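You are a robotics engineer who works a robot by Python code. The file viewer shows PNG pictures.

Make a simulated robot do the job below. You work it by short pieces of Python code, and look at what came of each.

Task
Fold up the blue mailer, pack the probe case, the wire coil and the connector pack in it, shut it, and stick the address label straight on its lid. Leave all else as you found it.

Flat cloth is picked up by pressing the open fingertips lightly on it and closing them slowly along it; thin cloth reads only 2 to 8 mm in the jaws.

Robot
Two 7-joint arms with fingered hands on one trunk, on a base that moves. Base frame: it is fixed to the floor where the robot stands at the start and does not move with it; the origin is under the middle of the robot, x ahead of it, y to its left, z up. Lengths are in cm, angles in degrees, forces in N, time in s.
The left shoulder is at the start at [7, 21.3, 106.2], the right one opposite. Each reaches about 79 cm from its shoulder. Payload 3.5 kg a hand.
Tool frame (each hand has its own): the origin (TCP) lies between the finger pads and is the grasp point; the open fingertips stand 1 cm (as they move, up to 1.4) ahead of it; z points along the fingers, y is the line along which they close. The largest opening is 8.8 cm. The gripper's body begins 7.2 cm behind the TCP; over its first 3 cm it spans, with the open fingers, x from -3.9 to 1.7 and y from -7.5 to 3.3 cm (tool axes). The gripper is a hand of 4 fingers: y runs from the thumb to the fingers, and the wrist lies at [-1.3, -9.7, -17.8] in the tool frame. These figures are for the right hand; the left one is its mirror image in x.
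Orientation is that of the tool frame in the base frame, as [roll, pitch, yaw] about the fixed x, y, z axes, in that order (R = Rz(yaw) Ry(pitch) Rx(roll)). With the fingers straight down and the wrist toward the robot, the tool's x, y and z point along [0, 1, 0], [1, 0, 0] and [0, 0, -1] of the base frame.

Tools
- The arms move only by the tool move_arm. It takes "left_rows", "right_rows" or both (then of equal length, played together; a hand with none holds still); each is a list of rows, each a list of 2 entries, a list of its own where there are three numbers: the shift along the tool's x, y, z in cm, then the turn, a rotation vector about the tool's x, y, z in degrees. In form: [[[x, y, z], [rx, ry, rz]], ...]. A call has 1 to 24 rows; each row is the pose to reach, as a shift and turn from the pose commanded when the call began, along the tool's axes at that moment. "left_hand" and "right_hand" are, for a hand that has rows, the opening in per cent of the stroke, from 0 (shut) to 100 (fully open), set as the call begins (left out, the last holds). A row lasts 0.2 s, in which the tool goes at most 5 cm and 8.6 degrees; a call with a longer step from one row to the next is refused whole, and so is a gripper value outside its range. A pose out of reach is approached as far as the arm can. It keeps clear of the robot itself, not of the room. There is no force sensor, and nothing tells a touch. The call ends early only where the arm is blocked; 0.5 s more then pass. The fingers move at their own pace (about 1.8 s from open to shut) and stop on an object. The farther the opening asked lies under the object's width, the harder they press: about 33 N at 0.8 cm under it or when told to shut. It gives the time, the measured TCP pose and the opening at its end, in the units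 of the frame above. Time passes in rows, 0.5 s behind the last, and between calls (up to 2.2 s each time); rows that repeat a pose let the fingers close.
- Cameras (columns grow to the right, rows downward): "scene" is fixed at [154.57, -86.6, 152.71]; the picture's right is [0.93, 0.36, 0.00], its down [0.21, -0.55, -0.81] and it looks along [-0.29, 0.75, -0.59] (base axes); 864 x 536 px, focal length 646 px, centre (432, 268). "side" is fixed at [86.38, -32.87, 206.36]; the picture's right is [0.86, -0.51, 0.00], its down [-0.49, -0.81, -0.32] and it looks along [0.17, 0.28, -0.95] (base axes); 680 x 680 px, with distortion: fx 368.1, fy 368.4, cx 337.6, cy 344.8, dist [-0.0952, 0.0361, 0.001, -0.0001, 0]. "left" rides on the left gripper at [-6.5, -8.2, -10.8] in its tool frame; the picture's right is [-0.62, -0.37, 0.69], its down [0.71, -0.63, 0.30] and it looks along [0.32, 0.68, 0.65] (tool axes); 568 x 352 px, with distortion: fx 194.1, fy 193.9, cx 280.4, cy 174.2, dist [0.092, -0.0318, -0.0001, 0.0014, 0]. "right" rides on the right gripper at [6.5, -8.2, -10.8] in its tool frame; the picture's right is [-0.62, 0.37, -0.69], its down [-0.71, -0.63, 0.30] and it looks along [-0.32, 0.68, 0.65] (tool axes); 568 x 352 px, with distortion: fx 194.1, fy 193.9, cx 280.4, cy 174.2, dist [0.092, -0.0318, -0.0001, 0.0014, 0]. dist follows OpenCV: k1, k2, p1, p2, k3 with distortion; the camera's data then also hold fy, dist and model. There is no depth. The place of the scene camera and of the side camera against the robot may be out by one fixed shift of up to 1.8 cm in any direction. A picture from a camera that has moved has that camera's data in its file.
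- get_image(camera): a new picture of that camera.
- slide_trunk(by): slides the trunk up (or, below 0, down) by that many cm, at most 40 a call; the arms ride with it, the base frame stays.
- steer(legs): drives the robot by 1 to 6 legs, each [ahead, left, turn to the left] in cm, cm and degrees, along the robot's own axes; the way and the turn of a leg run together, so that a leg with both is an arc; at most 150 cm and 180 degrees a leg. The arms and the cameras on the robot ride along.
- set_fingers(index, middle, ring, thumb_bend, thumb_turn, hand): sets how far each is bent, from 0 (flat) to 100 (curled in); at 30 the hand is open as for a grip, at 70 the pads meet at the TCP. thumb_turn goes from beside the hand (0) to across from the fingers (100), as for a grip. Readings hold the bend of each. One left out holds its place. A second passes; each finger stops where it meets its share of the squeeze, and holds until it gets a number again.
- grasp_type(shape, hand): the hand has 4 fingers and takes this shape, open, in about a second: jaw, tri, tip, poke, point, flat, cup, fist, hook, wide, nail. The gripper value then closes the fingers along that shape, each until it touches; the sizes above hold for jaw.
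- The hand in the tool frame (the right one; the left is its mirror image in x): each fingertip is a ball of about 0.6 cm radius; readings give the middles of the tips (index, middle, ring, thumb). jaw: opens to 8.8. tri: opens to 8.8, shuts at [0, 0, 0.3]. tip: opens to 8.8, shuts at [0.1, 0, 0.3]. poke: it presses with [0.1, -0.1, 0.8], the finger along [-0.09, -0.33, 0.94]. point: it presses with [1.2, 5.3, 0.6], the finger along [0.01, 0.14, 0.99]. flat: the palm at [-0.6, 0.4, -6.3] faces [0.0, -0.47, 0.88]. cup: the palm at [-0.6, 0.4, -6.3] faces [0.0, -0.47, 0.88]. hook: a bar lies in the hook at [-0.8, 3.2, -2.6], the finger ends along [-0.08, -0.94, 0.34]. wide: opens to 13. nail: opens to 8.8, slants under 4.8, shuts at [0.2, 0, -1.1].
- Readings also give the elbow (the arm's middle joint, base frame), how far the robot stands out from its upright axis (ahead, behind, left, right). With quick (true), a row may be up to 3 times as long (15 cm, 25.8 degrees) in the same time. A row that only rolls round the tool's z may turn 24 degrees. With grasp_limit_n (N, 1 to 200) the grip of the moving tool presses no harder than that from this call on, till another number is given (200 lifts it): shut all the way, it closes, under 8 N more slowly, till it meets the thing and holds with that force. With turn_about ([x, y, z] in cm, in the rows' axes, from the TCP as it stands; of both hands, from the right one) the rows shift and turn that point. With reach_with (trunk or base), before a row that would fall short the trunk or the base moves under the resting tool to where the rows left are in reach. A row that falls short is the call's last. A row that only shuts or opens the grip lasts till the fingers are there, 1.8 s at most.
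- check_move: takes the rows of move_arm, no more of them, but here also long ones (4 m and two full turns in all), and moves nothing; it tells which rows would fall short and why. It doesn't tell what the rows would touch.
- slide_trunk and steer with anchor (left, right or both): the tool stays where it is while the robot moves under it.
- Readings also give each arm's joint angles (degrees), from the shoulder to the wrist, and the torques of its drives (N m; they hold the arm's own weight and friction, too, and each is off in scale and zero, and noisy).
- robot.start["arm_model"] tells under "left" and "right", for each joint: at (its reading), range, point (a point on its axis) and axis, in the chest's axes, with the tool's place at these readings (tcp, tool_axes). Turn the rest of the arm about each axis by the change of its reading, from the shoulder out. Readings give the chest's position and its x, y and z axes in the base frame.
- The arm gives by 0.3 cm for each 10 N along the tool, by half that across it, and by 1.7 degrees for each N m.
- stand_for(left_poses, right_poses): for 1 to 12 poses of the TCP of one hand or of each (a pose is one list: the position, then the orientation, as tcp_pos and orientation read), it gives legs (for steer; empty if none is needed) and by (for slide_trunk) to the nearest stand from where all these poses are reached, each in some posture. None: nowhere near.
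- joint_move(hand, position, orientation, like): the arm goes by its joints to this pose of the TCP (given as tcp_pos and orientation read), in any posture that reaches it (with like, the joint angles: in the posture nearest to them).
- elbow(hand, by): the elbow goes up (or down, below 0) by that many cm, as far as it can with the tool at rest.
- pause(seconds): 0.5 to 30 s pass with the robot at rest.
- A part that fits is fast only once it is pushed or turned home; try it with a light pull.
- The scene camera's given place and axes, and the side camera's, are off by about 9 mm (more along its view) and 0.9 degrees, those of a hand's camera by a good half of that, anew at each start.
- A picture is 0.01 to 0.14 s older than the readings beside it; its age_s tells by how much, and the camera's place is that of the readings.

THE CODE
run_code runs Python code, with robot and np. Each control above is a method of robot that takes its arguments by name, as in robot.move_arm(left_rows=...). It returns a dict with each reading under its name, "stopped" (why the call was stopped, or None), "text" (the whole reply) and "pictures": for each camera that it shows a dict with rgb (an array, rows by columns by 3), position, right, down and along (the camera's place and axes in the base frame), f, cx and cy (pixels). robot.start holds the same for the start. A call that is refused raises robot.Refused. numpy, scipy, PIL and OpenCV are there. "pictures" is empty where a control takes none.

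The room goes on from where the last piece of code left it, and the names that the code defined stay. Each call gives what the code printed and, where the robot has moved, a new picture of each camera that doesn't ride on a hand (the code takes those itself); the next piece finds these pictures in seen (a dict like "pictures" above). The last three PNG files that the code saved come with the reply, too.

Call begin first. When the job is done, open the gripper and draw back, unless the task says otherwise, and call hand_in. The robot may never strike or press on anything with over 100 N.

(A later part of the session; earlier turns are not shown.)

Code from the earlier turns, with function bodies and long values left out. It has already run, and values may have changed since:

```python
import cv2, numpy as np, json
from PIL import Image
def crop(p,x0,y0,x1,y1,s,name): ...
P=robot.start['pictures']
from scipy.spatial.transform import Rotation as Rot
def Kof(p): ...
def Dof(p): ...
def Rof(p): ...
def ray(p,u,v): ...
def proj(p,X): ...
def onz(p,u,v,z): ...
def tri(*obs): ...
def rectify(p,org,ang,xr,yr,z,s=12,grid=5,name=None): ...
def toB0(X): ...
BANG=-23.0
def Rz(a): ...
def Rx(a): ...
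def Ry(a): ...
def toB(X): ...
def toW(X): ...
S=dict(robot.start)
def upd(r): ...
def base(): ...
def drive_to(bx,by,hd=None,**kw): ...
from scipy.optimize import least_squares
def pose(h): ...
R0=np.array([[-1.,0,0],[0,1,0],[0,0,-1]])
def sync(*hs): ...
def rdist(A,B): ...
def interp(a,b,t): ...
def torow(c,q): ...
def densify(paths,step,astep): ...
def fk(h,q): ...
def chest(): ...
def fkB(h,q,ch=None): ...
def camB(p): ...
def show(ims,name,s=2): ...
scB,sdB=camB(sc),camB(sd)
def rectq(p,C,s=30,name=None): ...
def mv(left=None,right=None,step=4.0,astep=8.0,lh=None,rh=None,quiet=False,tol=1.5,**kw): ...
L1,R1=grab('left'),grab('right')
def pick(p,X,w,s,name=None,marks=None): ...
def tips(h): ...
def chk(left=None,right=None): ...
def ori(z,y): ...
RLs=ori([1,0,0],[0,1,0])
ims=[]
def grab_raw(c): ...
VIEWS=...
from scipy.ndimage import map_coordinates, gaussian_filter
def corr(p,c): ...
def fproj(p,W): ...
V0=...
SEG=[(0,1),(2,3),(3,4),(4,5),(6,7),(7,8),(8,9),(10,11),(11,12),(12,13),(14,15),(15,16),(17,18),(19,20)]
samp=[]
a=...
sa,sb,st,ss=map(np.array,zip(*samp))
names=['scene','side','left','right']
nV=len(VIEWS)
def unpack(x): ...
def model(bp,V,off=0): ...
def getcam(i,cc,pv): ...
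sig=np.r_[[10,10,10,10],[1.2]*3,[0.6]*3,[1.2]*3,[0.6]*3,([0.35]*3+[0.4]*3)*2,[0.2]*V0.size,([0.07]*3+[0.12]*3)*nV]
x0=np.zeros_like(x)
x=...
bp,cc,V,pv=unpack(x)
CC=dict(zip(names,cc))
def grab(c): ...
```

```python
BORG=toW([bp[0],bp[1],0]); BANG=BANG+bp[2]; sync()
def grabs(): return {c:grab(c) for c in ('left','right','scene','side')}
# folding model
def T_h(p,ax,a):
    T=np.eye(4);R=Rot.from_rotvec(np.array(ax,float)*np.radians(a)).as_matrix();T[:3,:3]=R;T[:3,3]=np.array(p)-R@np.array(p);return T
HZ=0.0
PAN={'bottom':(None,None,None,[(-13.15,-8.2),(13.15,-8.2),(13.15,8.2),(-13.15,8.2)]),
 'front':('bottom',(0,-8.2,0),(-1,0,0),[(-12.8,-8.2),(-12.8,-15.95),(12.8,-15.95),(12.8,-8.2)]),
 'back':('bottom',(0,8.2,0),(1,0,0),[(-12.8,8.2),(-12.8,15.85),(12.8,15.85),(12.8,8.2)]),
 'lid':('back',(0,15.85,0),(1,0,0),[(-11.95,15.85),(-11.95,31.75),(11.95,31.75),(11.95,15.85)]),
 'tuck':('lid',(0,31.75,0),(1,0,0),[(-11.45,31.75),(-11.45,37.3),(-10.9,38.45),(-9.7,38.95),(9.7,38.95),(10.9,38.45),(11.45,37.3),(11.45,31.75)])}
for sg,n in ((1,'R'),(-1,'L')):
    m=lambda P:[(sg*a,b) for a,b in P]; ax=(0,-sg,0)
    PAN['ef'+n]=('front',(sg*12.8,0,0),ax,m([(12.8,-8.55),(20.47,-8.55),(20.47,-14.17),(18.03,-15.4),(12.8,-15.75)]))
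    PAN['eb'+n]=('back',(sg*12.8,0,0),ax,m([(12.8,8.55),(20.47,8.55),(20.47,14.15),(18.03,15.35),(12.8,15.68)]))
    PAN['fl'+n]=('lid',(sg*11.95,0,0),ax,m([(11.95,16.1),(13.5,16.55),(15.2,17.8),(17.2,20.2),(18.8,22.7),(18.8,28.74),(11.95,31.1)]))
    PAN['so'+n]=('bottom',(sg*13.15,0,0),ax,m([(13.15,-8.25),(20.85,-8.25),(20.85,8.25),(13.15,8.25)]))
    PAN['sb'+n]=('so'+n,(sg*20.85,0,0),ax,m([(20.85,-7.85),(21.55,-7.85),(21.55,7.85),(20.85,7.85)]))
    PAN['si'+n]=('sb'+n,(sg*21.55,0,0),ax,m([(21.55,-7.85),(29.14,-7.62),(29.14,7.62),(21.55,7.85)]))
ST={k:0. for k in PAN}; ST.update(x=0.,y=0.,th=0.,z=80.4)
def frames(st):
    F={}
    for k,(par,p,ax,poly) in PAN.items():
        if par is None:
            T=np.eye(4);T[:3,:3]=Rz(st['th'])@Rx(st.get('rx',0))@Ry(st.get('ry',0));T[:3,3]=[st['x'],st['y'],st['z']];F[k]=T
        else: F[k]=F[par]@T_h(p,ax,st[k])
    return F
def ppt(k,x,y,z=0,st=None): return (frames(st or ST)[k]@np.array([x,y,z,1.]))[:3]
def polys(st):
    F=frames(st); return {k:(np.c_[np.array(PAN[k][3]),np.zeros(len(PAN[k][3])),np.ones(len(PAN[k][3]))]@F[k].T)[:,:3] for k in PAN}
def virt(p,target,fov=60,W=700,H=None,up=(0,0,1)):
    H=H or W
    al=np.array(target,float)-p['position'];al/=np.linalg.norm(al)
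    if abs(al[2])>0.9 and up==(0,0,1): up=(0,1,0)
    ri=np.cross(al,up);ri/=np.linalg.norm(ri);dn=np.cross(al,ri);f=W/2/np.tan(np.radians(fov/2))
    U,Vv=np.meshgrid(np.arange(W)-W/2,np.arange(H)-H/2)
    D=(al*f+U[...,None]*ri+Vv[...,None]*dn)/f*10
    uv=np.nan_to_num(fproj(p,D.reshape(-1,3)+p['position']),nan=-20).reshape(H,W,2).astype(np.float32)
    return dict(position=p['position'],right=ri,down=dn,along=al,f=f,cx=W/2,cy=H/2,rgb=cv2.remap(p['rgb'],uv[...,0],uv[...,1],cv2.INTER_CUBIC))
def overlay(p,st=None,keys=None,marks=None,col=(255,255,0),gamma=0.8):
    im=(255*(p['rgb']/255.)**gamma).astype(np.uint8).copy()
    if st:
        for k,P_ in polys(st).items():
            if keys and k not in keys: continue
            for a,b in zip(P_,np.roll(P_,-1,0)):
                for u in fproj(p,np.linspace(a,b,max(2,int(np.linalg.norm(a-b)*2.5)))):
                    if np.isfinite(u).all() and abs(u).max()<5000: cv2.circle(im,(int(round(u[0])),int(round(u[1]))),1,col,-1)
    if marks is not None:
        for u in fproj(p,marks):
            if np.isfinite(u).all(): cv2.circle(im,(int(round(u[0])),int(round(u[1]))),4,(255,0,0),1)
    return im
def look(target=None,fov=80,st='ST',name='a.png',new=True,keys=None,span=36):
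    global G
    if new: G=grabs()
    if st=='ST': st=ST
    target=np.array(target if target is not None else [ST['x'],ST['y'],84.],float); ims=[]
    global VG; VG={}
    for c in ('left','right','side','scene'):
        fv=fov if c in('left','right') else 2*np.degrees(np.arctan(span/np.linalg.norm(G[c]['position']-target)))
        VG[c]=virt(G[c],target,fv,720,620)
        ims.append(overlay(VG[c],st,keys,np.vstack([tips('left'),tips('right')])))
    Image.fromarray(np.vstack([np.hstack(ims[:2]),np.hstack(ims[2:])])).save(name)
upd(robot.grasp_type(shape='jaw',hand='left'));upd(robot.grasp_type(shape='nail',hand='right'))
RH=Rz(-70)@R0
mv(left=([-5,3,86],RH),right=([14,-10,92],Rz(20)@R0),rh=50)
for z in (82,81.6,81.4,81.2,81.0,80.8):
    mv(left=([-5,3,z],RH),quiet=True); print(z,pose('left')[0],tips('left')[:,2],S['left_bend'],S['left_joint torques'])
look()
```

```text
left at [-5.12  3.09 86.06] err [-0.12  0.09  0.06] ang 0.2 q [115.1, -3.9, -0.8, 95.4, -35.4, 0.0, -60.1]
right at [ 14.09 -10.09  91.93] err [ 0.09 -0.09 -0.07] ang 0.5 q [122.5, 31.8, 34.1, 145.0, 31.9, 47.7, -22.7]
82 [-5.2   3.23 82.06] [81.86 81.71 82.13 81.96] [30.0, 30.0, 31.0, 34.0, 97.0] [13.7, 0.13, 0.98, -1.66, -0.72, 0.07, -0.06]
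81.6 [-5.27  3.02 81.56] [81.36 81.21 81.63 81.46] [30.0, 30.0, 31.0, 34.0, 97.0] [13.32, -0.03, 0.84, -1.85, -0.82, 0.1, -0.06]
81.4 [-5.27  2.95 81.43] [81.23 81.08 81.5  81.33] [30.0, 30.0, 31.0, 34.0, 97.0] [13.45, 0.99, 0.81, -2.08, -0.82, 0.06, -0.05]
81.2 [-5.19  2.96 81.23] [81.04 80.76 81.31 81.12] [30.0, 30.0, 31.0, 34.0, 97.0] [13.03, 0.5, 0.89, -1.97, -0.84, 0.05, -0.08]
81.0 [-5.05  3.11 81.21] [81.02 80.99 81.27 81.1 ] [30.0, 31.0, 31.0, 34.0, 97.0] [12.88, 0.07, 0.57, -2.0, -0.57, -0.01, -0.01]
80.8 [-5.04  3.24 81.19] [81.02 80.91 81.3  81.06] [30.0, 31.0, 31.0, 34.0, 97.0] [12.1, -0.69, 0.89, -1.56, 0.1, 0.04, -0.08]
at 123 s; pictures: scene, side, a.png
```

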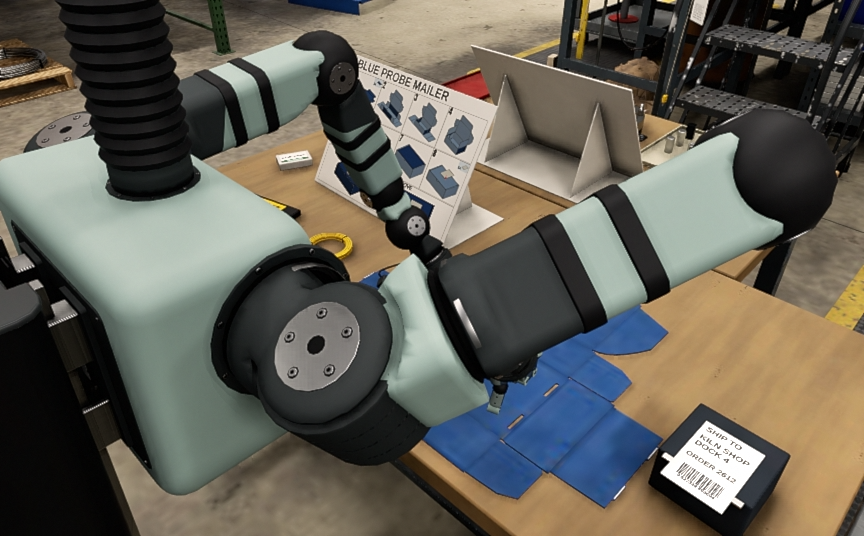

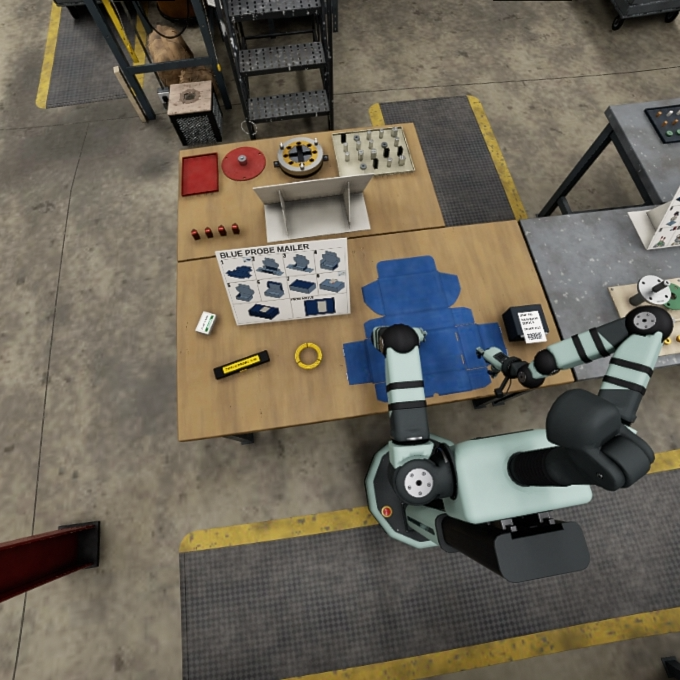

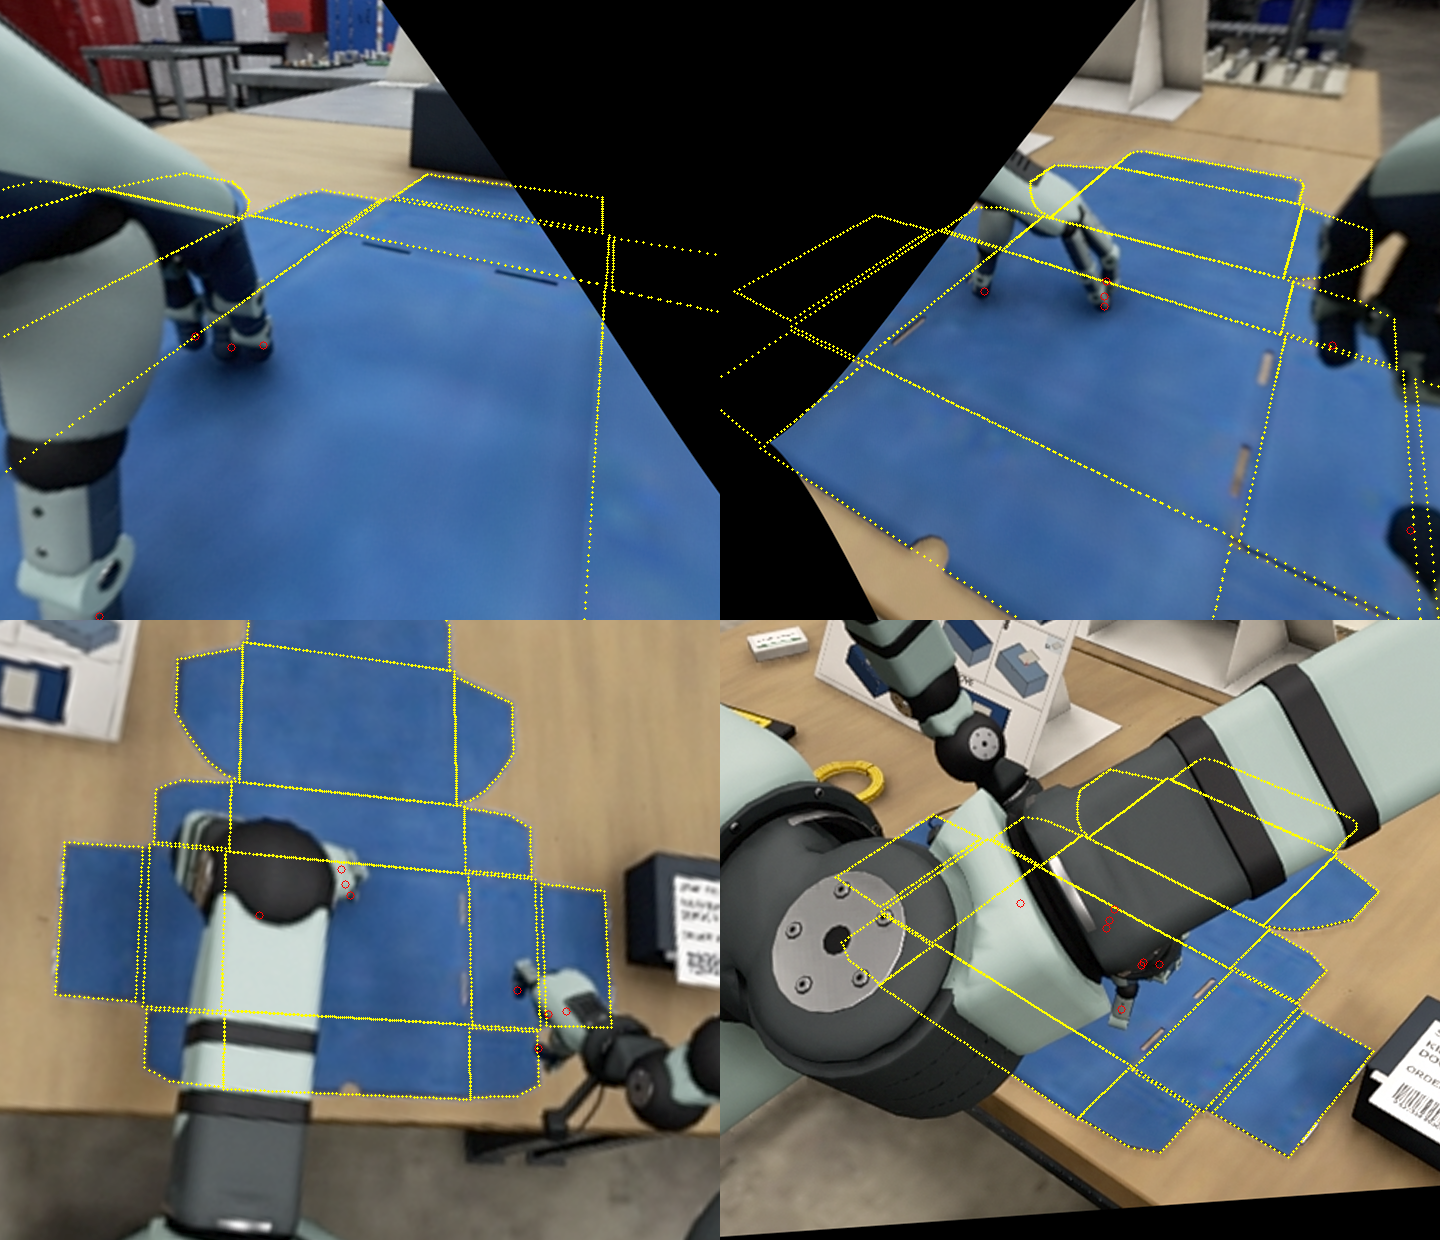

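```python
def at(pt,X,R): return (np.array(X,float)-R@np.array(pt,float),R)
def ftip(h,i): return np.array(S[h+'_fingertips'][i])
mv(left=([-5,3,88],RH))
print(base()); drive_to(-3,-59,90); sync(); print(chest())
mv(left=[([-6,3,84],RH)],right=([8,-14,88],Rx(8)@R0))
mv(left=[([-6,3,80.8],RH)],step=1.5)
RT=Rx(8)@R0; th=ftip('right',3); print(S['right_fingertips'])
mv(right=at(th,[5,-17.3,82],RT),step=2)
for z in (81.4,81.1,80.9,80.7):
    mv(right=at(th,[5,-17.3,z],RT),quiet=True); print(z,tips('right')[[0,3]].ravel(),S['right_bend'],S['right_joint torques'])
look([5,-15,81],fov=50)
```

```text
left at [-5.14  2.86 87.93] err [-0.14 -0.14 -0.07] ang 0.2 q [118.6, -4.2, -0.9, 97.8, -35.8, -0.9, -59.5]
[  0.45 -50.18  89.46]
base [ -2.96 -58.92  90.06]
(array([ -2.81, -54.27, 121.3 ]), array([[ 0.  , -1.  ,  0.  ],
       [ 1.  ,  0.  ,  0.04],
       [-0.04,  0.  ,  1.  ]]))
left at [-6.08  3.29 84.09] err [-0.08  0.29  0.09] ang 0.2 q [98.9, -3.0, 5.8, 60.2, -29.7, -18.3, -53.0]
right at [  7.89 -14.03  88.24] err [-0.11 -0.03  0.24] ang 1.3 q [107.8, 3.5, 38.8, 130.8, 66.4, 55.7, 39.3]
left at [-5.89  3.17 81.2 ] err [0.11 0.17 0.4 ] ang 0.4 q [92.4, -3.1, 6.0, 53.6, -30.0, -18.7, -53.5]
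[[0.05, 2.84, -1.14], [-0.63, -0.32, -3.94], [-2.1, -0.57, -4.79], [-0.02, -2.85, -1.08]]
right at [  4.93 -14.2   81.5 ] err [-0.05  0.13  0.17] ang 0.9 q [93.7, -0.5, 39.9, 117.4, 68.0, 59.8, 35.4]
81.4 [  4.84 -11.62  82.43   4.93 -17.26  81.63] [57.0, 93.0, 95.0, 38.0, 100.0] [12.06, 2.22, 3.95, 0.52, 0.17, 0.64, 0.04]
81.1 [  4.93 -11.59  82.13   5.04 -17.22  81.31] [57.0, 93.0, 95.0, 38.0, 100.0] [11.78, 1.23, 3.75, 1.17, 0.26, 0.56, 0.11]
80.9 [  4.94 -11.63  81.81   5.04 -17.26  81.01] [57.0, 93.0, 95.0, 38.0, 100.0] [11.31, 2.38, 3.3, 0.29, 0.24, 0.6, 0.08]
80.7 [  4.93 -11.6   81.73   5.02 -17.24  80.95] [57.0, 93.0, 95.0, 38.0, 100.0] [11.49, 2.27, 3.72, 0.21, 0.16, 0.74, 0.13]
at 133 s; pictures: scene, side, a.png
```

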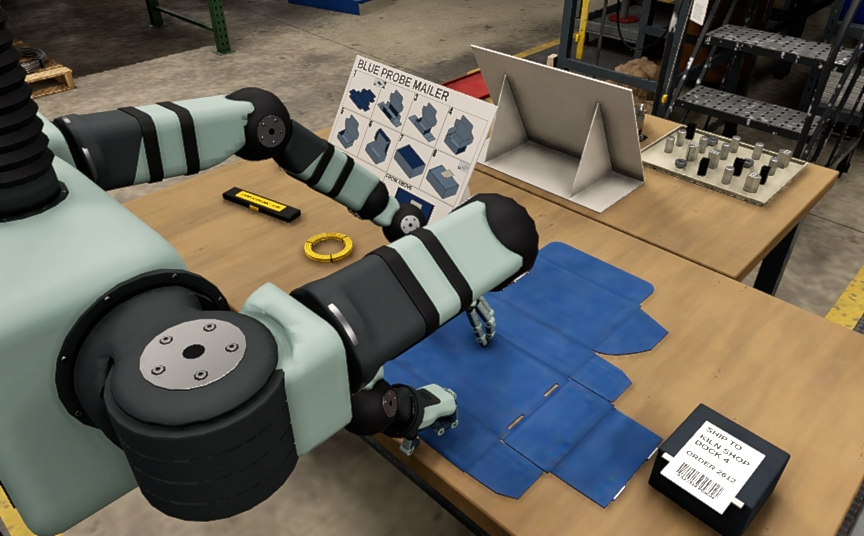

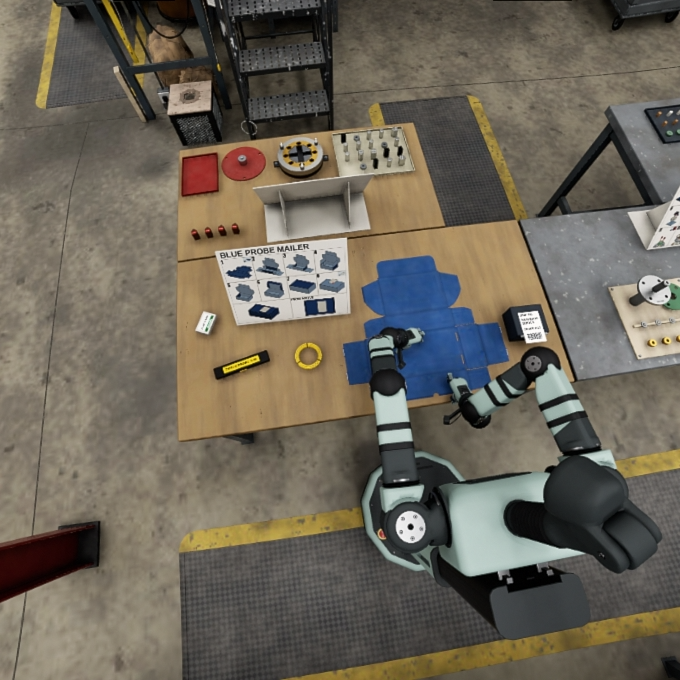

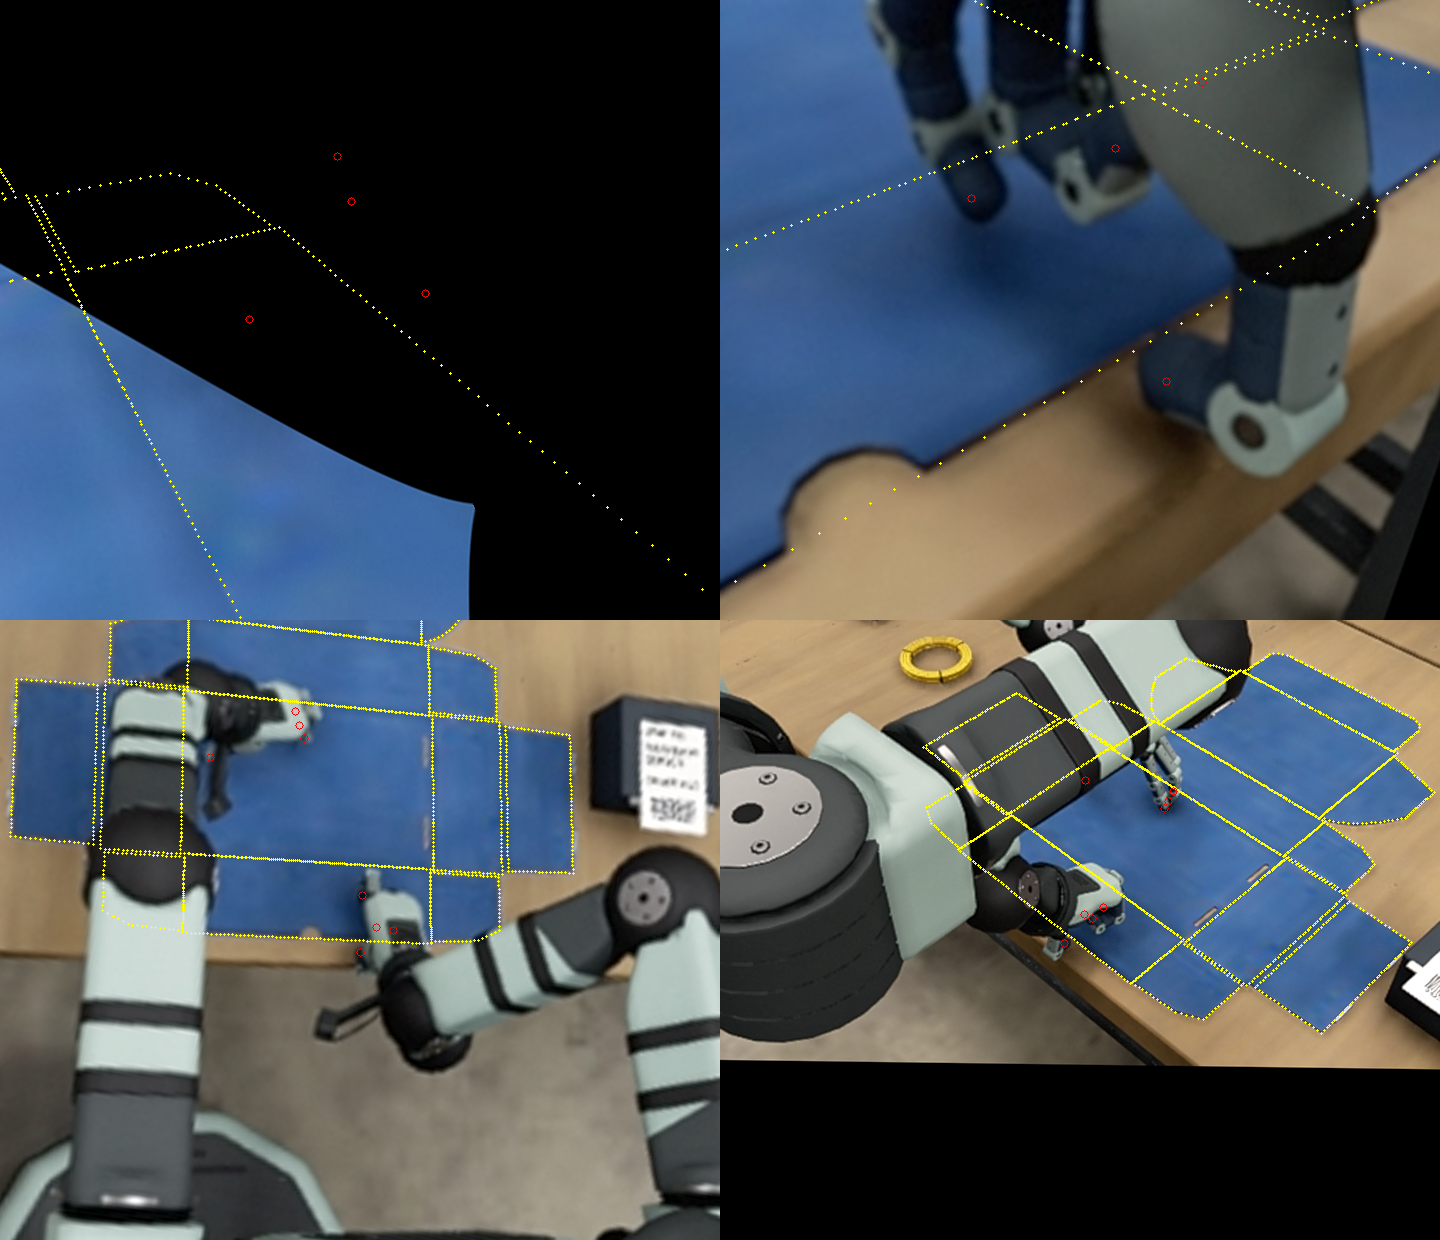

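```python
for y,z in ((-17.3,80.5),(-17.3,80.3),(-16.8,80.3),(-16.5,80.3),(-16.2,80.3)):
    mv(right=at(th,[5,y,z],RT),quiet=True); print(y,z,tips('right')[[0,3]].ravel(),S['right_bend'],S['right_joint torques'])
a1=virt(grab('right'),[5,-16,81],45,700)
mv(right=[at(th,[5,-16.15,81],RT),at(th,[5,-16.05,81.7],RT),at(th,[5,-15.9,82.4],RT)],step=0.5); print(tips('right')[3])
a2=virt(grab('right'),[5,-16,82],45,700)
Image.fromarray(np.hstack([overlay(a1),overlay(a2)])).save('b.png')
look([5,-15,81],fov=70)
```

```text
-17.3 80.5 [  4.79 -11.75  81.48   4.9  -17.39  80.68] [57.0, 93.0, 95.0, 38.0, 100.0] [12.26, 2.36, 3.79, 0.63, 0.12, 0.66, 0.07]
-17.3 80.3 [  5.01 -11.67  81.29   5.06 -17.24  80.53] [57.0, 93.0, 95.0, 38.0, 100.0] [10.31, 1.97, 3.38, 0.83, 0.09, 0.47, 0.05]
-16.8 80.3 [  4.95 -11.32  81.5    4.95 -17.01  80.73] [57.0, 93.0, 95.0, 38.0, 100.0] [11.93, 2.4, 3.65, 0.3, 0.06, 0.43, 0.05]
-16.5 80.3 [  4.8  -10.96  81.38   4.79 -16.65  80.61] [57.0, 93.0, 95.0, 38.0, 100.0] [11.55, 2.23, 3.17, -0.14, 0.07, 0.46, 0.01]
-16.2 80.3 [  4.94 -10.78  81.52   4.88 -16.37  80.71] [57.0, 93.0, 95.0, 38.0, 100.0] [11.18, 2.06, 3.3, -1.19, 0.3, 0.66, 0.08]
right at [  4.88 -13.04  81.85] err [-0.1  -0.11  0.12] ang 0.7 q [95.4, 0.9, 39.6, 116.2, 62.9, 58.6, 30.0]
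[  4.91 -16.05  82.61]
at 138 s; pictures: scene, side, b.png, a.png
```

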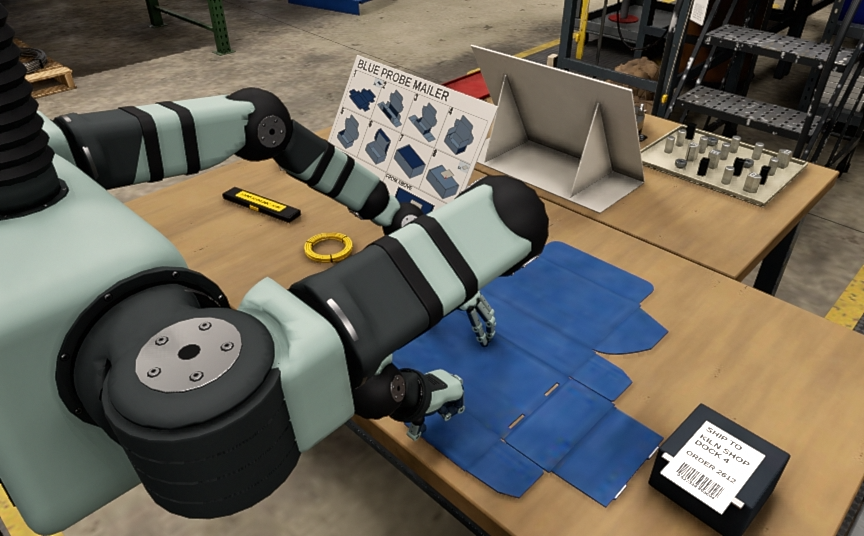

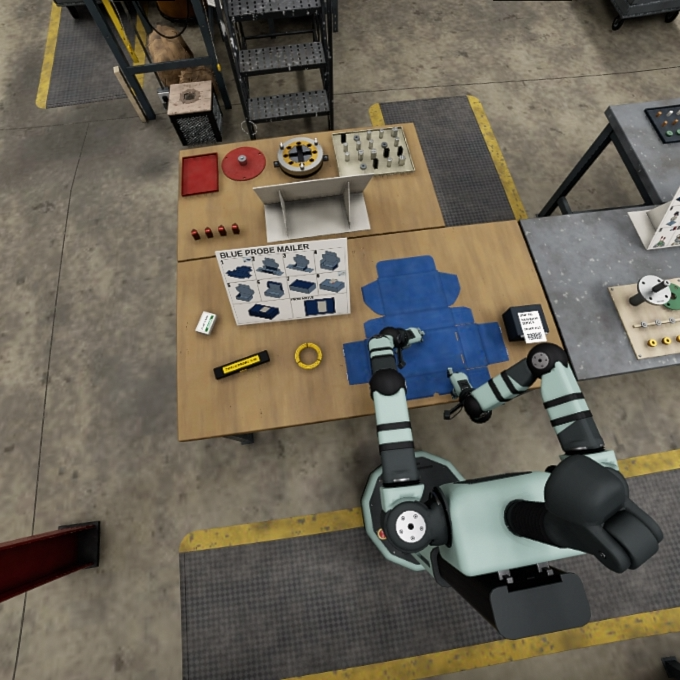

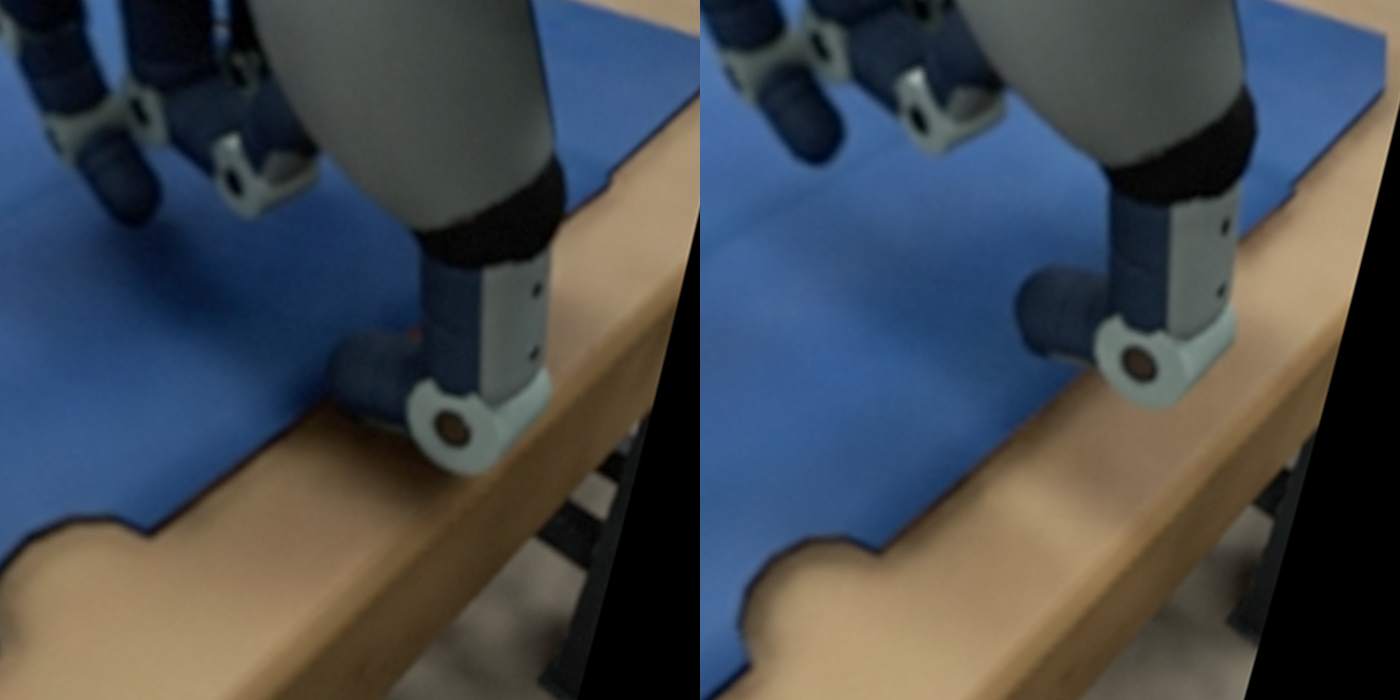

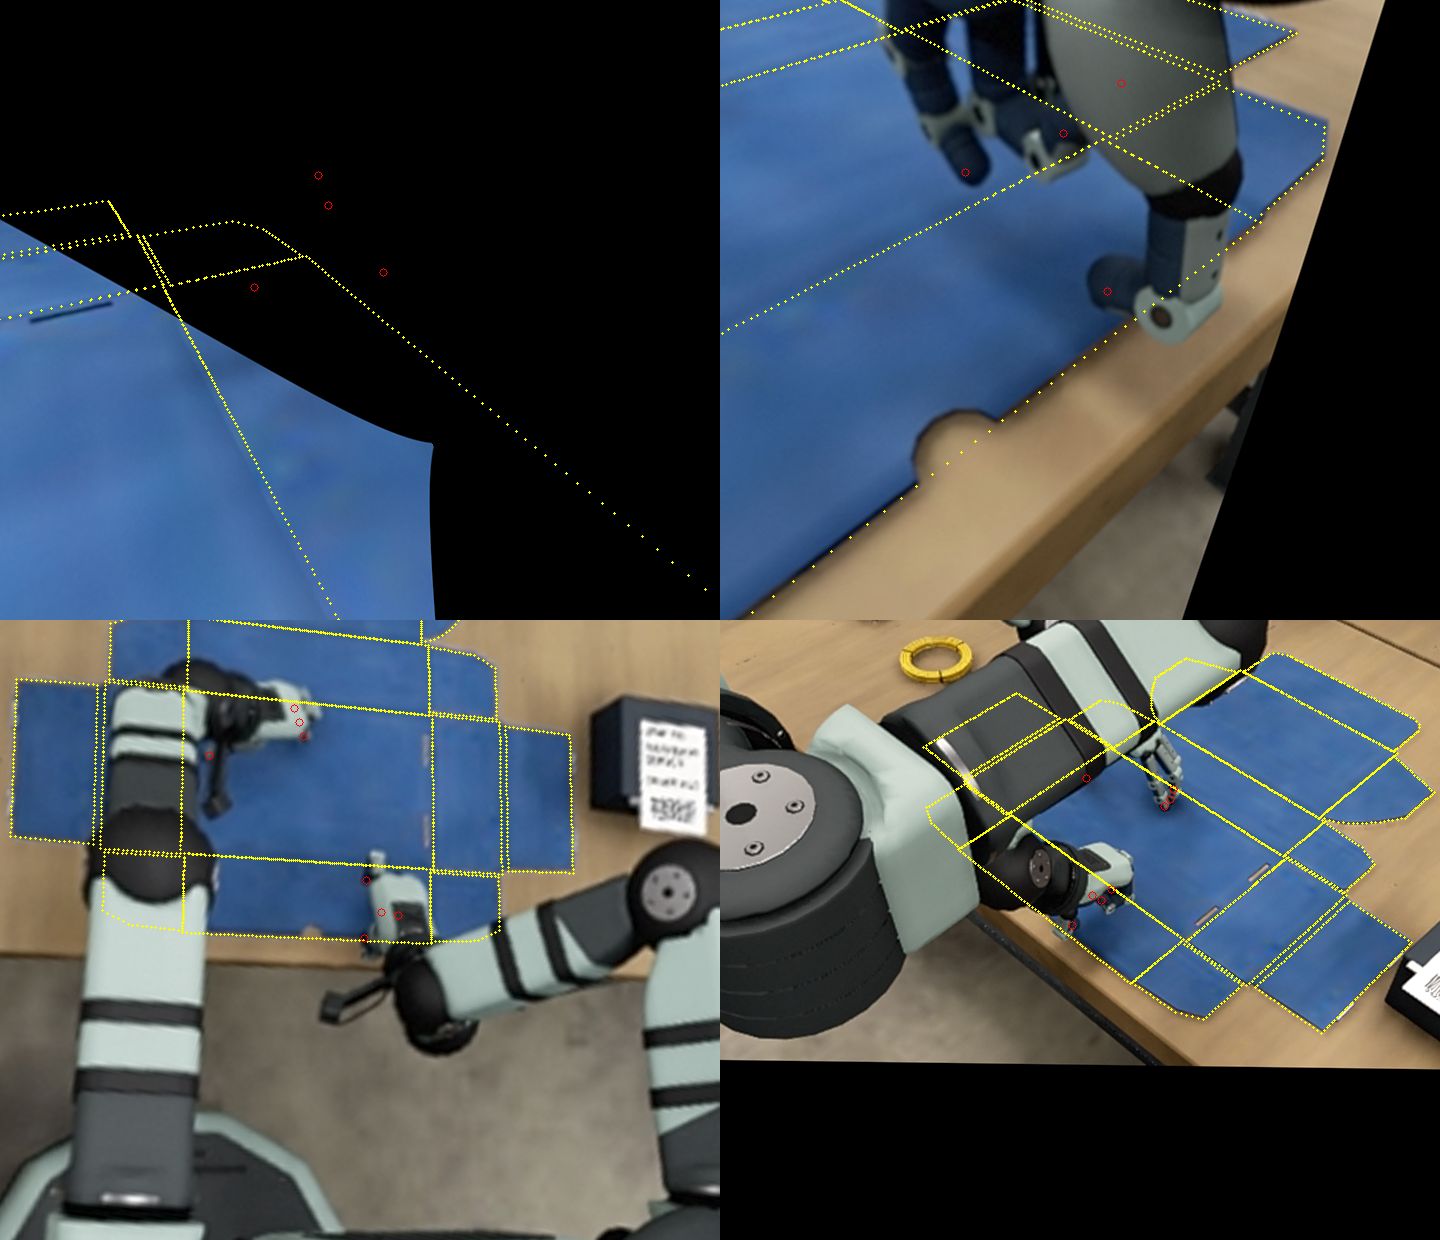

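```python
mv(left=([-8,2,92],RH),right=([8,-12,96],R0))
upd(robot.grasp_type(shape='fist',hand='left'))
mv(right=([6,-2,101],R0))
mv(left=[([-8,0,94],RLs)])
pr=np.array([6,-2,102.])
cam=pr+[-13,0,0]
mv(left=at([-6.5,-8.2,-10.8],cam,Rx(-0)@Rz(-12)@Ry(-10)@RLs))
def sideview(h,c,name,sz=8):
    p,R=pose(h); g=grab(c); s=45
    Y,Z=np.meshgrid(np.arange(-sz,sz,1/s),np.arange(-7,2,1/s))
    W=p+Y[...,None]*R[:,1]+Z[...,None]*R[:,2]
    uv=np.nan_to_num(fproj(g,W.reshape(-1,3)),nan=-9).reshape(Y.shape+(2,)).astype(np.float32)
    im=cv2.remap((255*(g['rgb']/255.)**0.55).astype(np.uint8),uv[...,0],uv[...,1],cv2.INTER_CUBIC)
    for y in range(-sz,sz):
        for z in range(-7,2): cv2.circle(im,(int((y+sz)*s),int((z+7)*s)),1 if (y or z) else 3,(255,255,0),-1)
    for t in S[h+'_fingertips']: cv2.circle(im,(int((t[1]+sz)*s),int((t[2]+7)*s)),int(.6*s),(255,0,0),1)
    return im
ims=[]
for g in (100,70,55,40,25,10):
    mv(right=[(None,None)]*5,rh=g,quiet=True); ims.append(sideview('right','left',None)); print(g,S['right_fingertips'][0],S['right_fingertips'][3])
Image.fromarray(np.vstack([np.hstack(ims[i:i+2]) for i in (0,2,4)])).save('a.png')
```

```text
left at [-8.1   1.93 91.96] err [-0.1  -0.07 -0.04] ang 0.3 q [115.2, -2.6, 1.5, 76.4, -34.9, -16.9, -50.4]
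right at [  8.03 -12.17  96.26] err [ 0.03 -0.17  0.26] ang 0.3 q [127.4, 14.5, 45.3, 133.7, 55.1, 30.7, 19.9]
right at [  6.18  -2.08 101.22] err [ 0.18 -0.08  0.22] ang 0.2 q [129.1, 15.7, 48.0, 110.8, 50.0, 13.7, 0.2]
left at [-8.17 -0.11 94.06] err [-0.17 -0.11  0.06] ang 0.2 q [73.0, 34.8, 46.3, 77.8, -55.6, -6.5, -5.8]
left at [ 6.16  3.53 97.48] err [-0.05 -0.04  0.01] ang 1.2 q [60.3, 11.6, 76.0, 47.8, -40.4, -29.5, -0.8]
100 [0.03, 4.56, 0.36] [0.0, -5.12, 0.19]
70 [-0.05, 3.68, -0.27] [-0.14, -3.65, -0.32]
55 [0.01, 3.07, -0.95] [-0.02, -3.13, -1.12]
40 [0.14, 2.27, -1.01] [0.13, -2.38, -1.09]
25 [0.15, 1.69, -1.07] [0.11, -1.81, -1.21]
10 [0.28, 1.03, -1.11] [0.22, -1.12, -1.07]
at 164 s; pictures: scene, side, a.png
```

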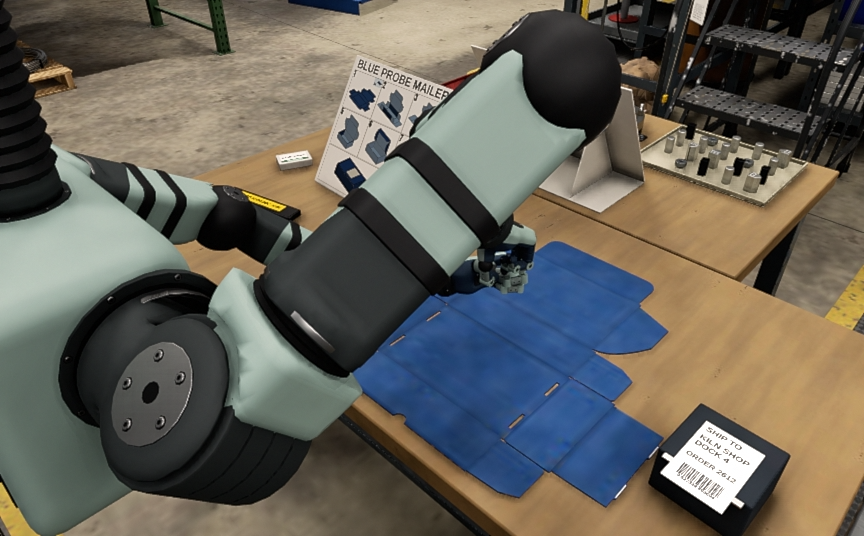

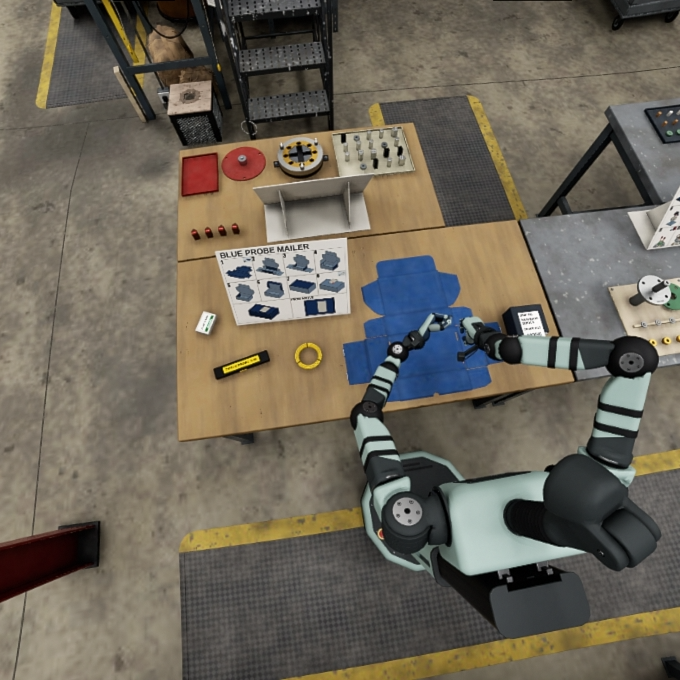

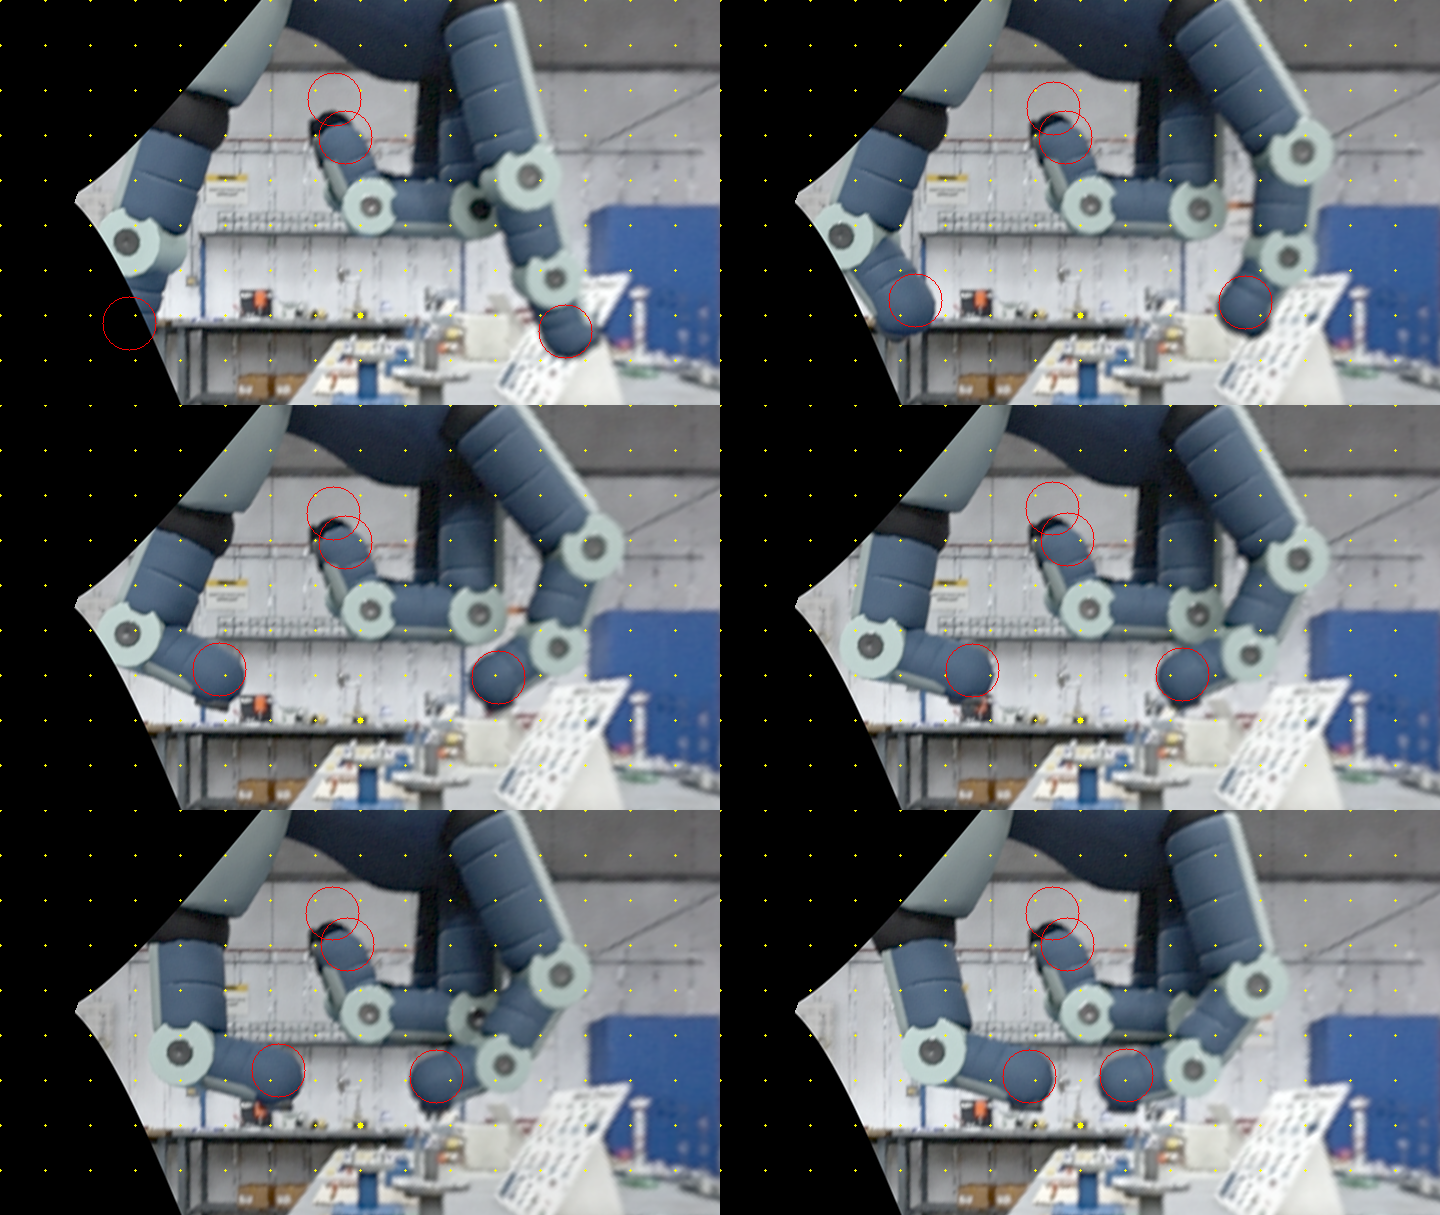

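```python
def fix(p,c): 
    q=corr(camB(p),CC[c]); q['name']=c; return q
sc0=fix(P['scene'],'scene'); sd0=fix(P['side'],'side')
s1=grab('scene')
a=virt(sc0,[5,-13,80.4],22,1200,600); b=virt(s1,[5,-13,80.4],22,1200,600)
Image.fromarray(np.vstack([overlay(a,ST),overlay(b,ST)])).save('a.png')
```

```text
at 164 s; pictures: a.png
```

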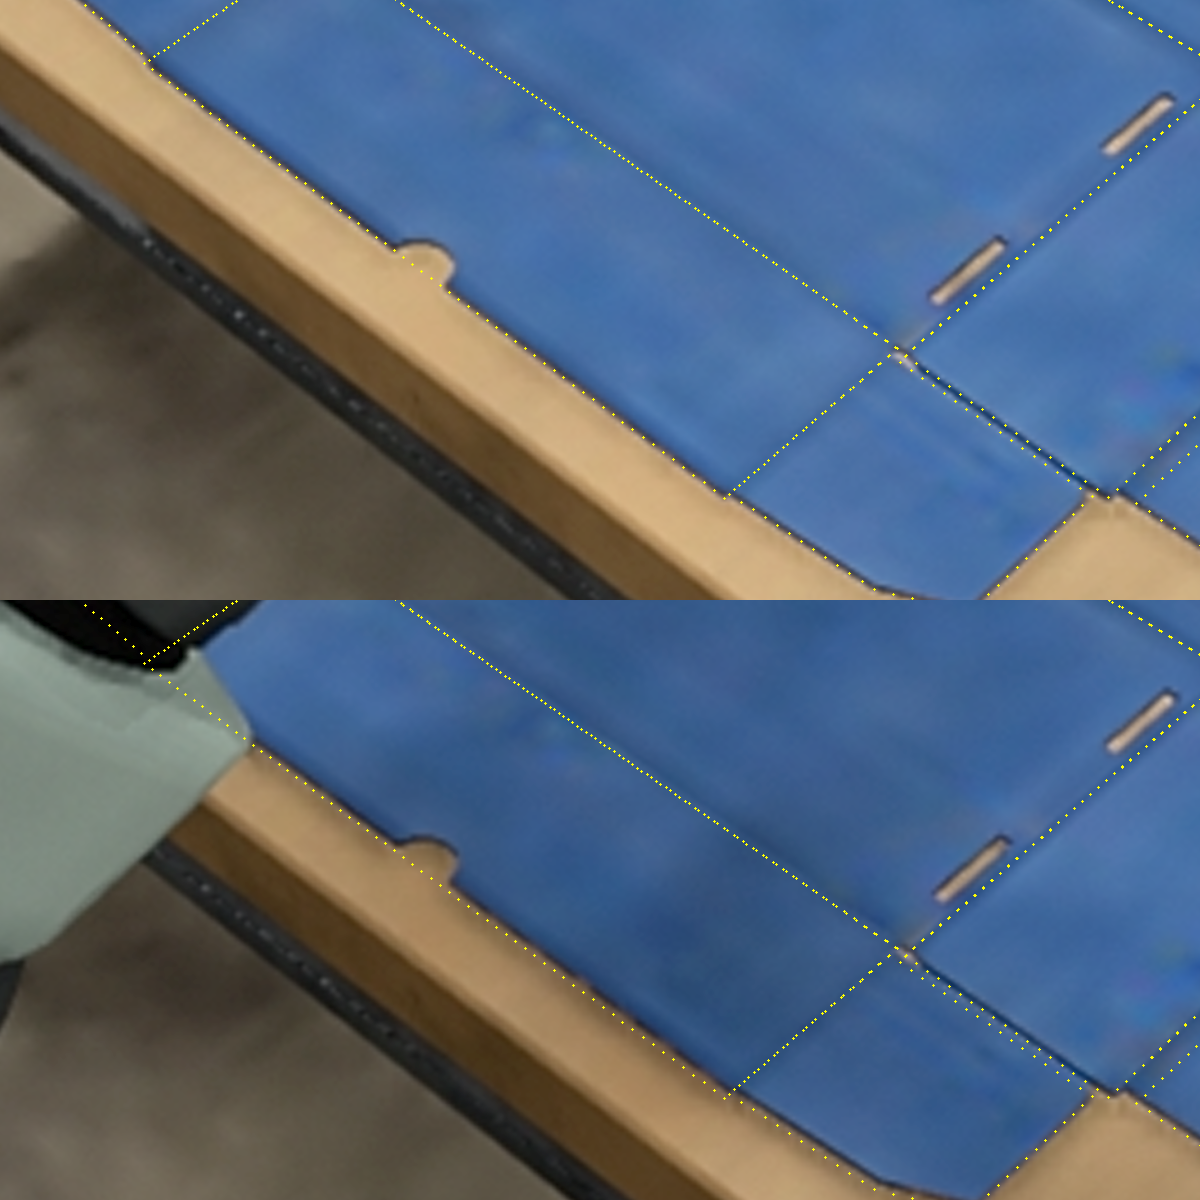

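```python
mv(left=[([-12,0,96],RLs),([-12,0,94],RH)])
mv(right=([12,-14,86],Ry(45)@R0),rh=50)
g=grab('right'); print(g['position'])
Image.fromarray(np.vstack([overlay(virt(g,[5,-16,80.3],40,1200,600)),overlay(virt(g,[0,-12,80.3],100,1200,700),ST)])).save('a.png')
```

```text
left at [-12.02  -0.12  94.14] err [-0.02 -0.12  0.14] ang 0.4 q [121.6, 3.4, 1.3, 86.6, -33.7, -17.1, -57.4]
right at [ 11.97 -14.    86.1 ] err [-0.03 -0.    0.1 ] ang 0.5 q [90.9, 61.0, 31.1, 119.9, -25.1, 16.4, -52.3]
[ 14.74 -21.69  98.59]
at 170 s; pictures: scene, side, a.png
```

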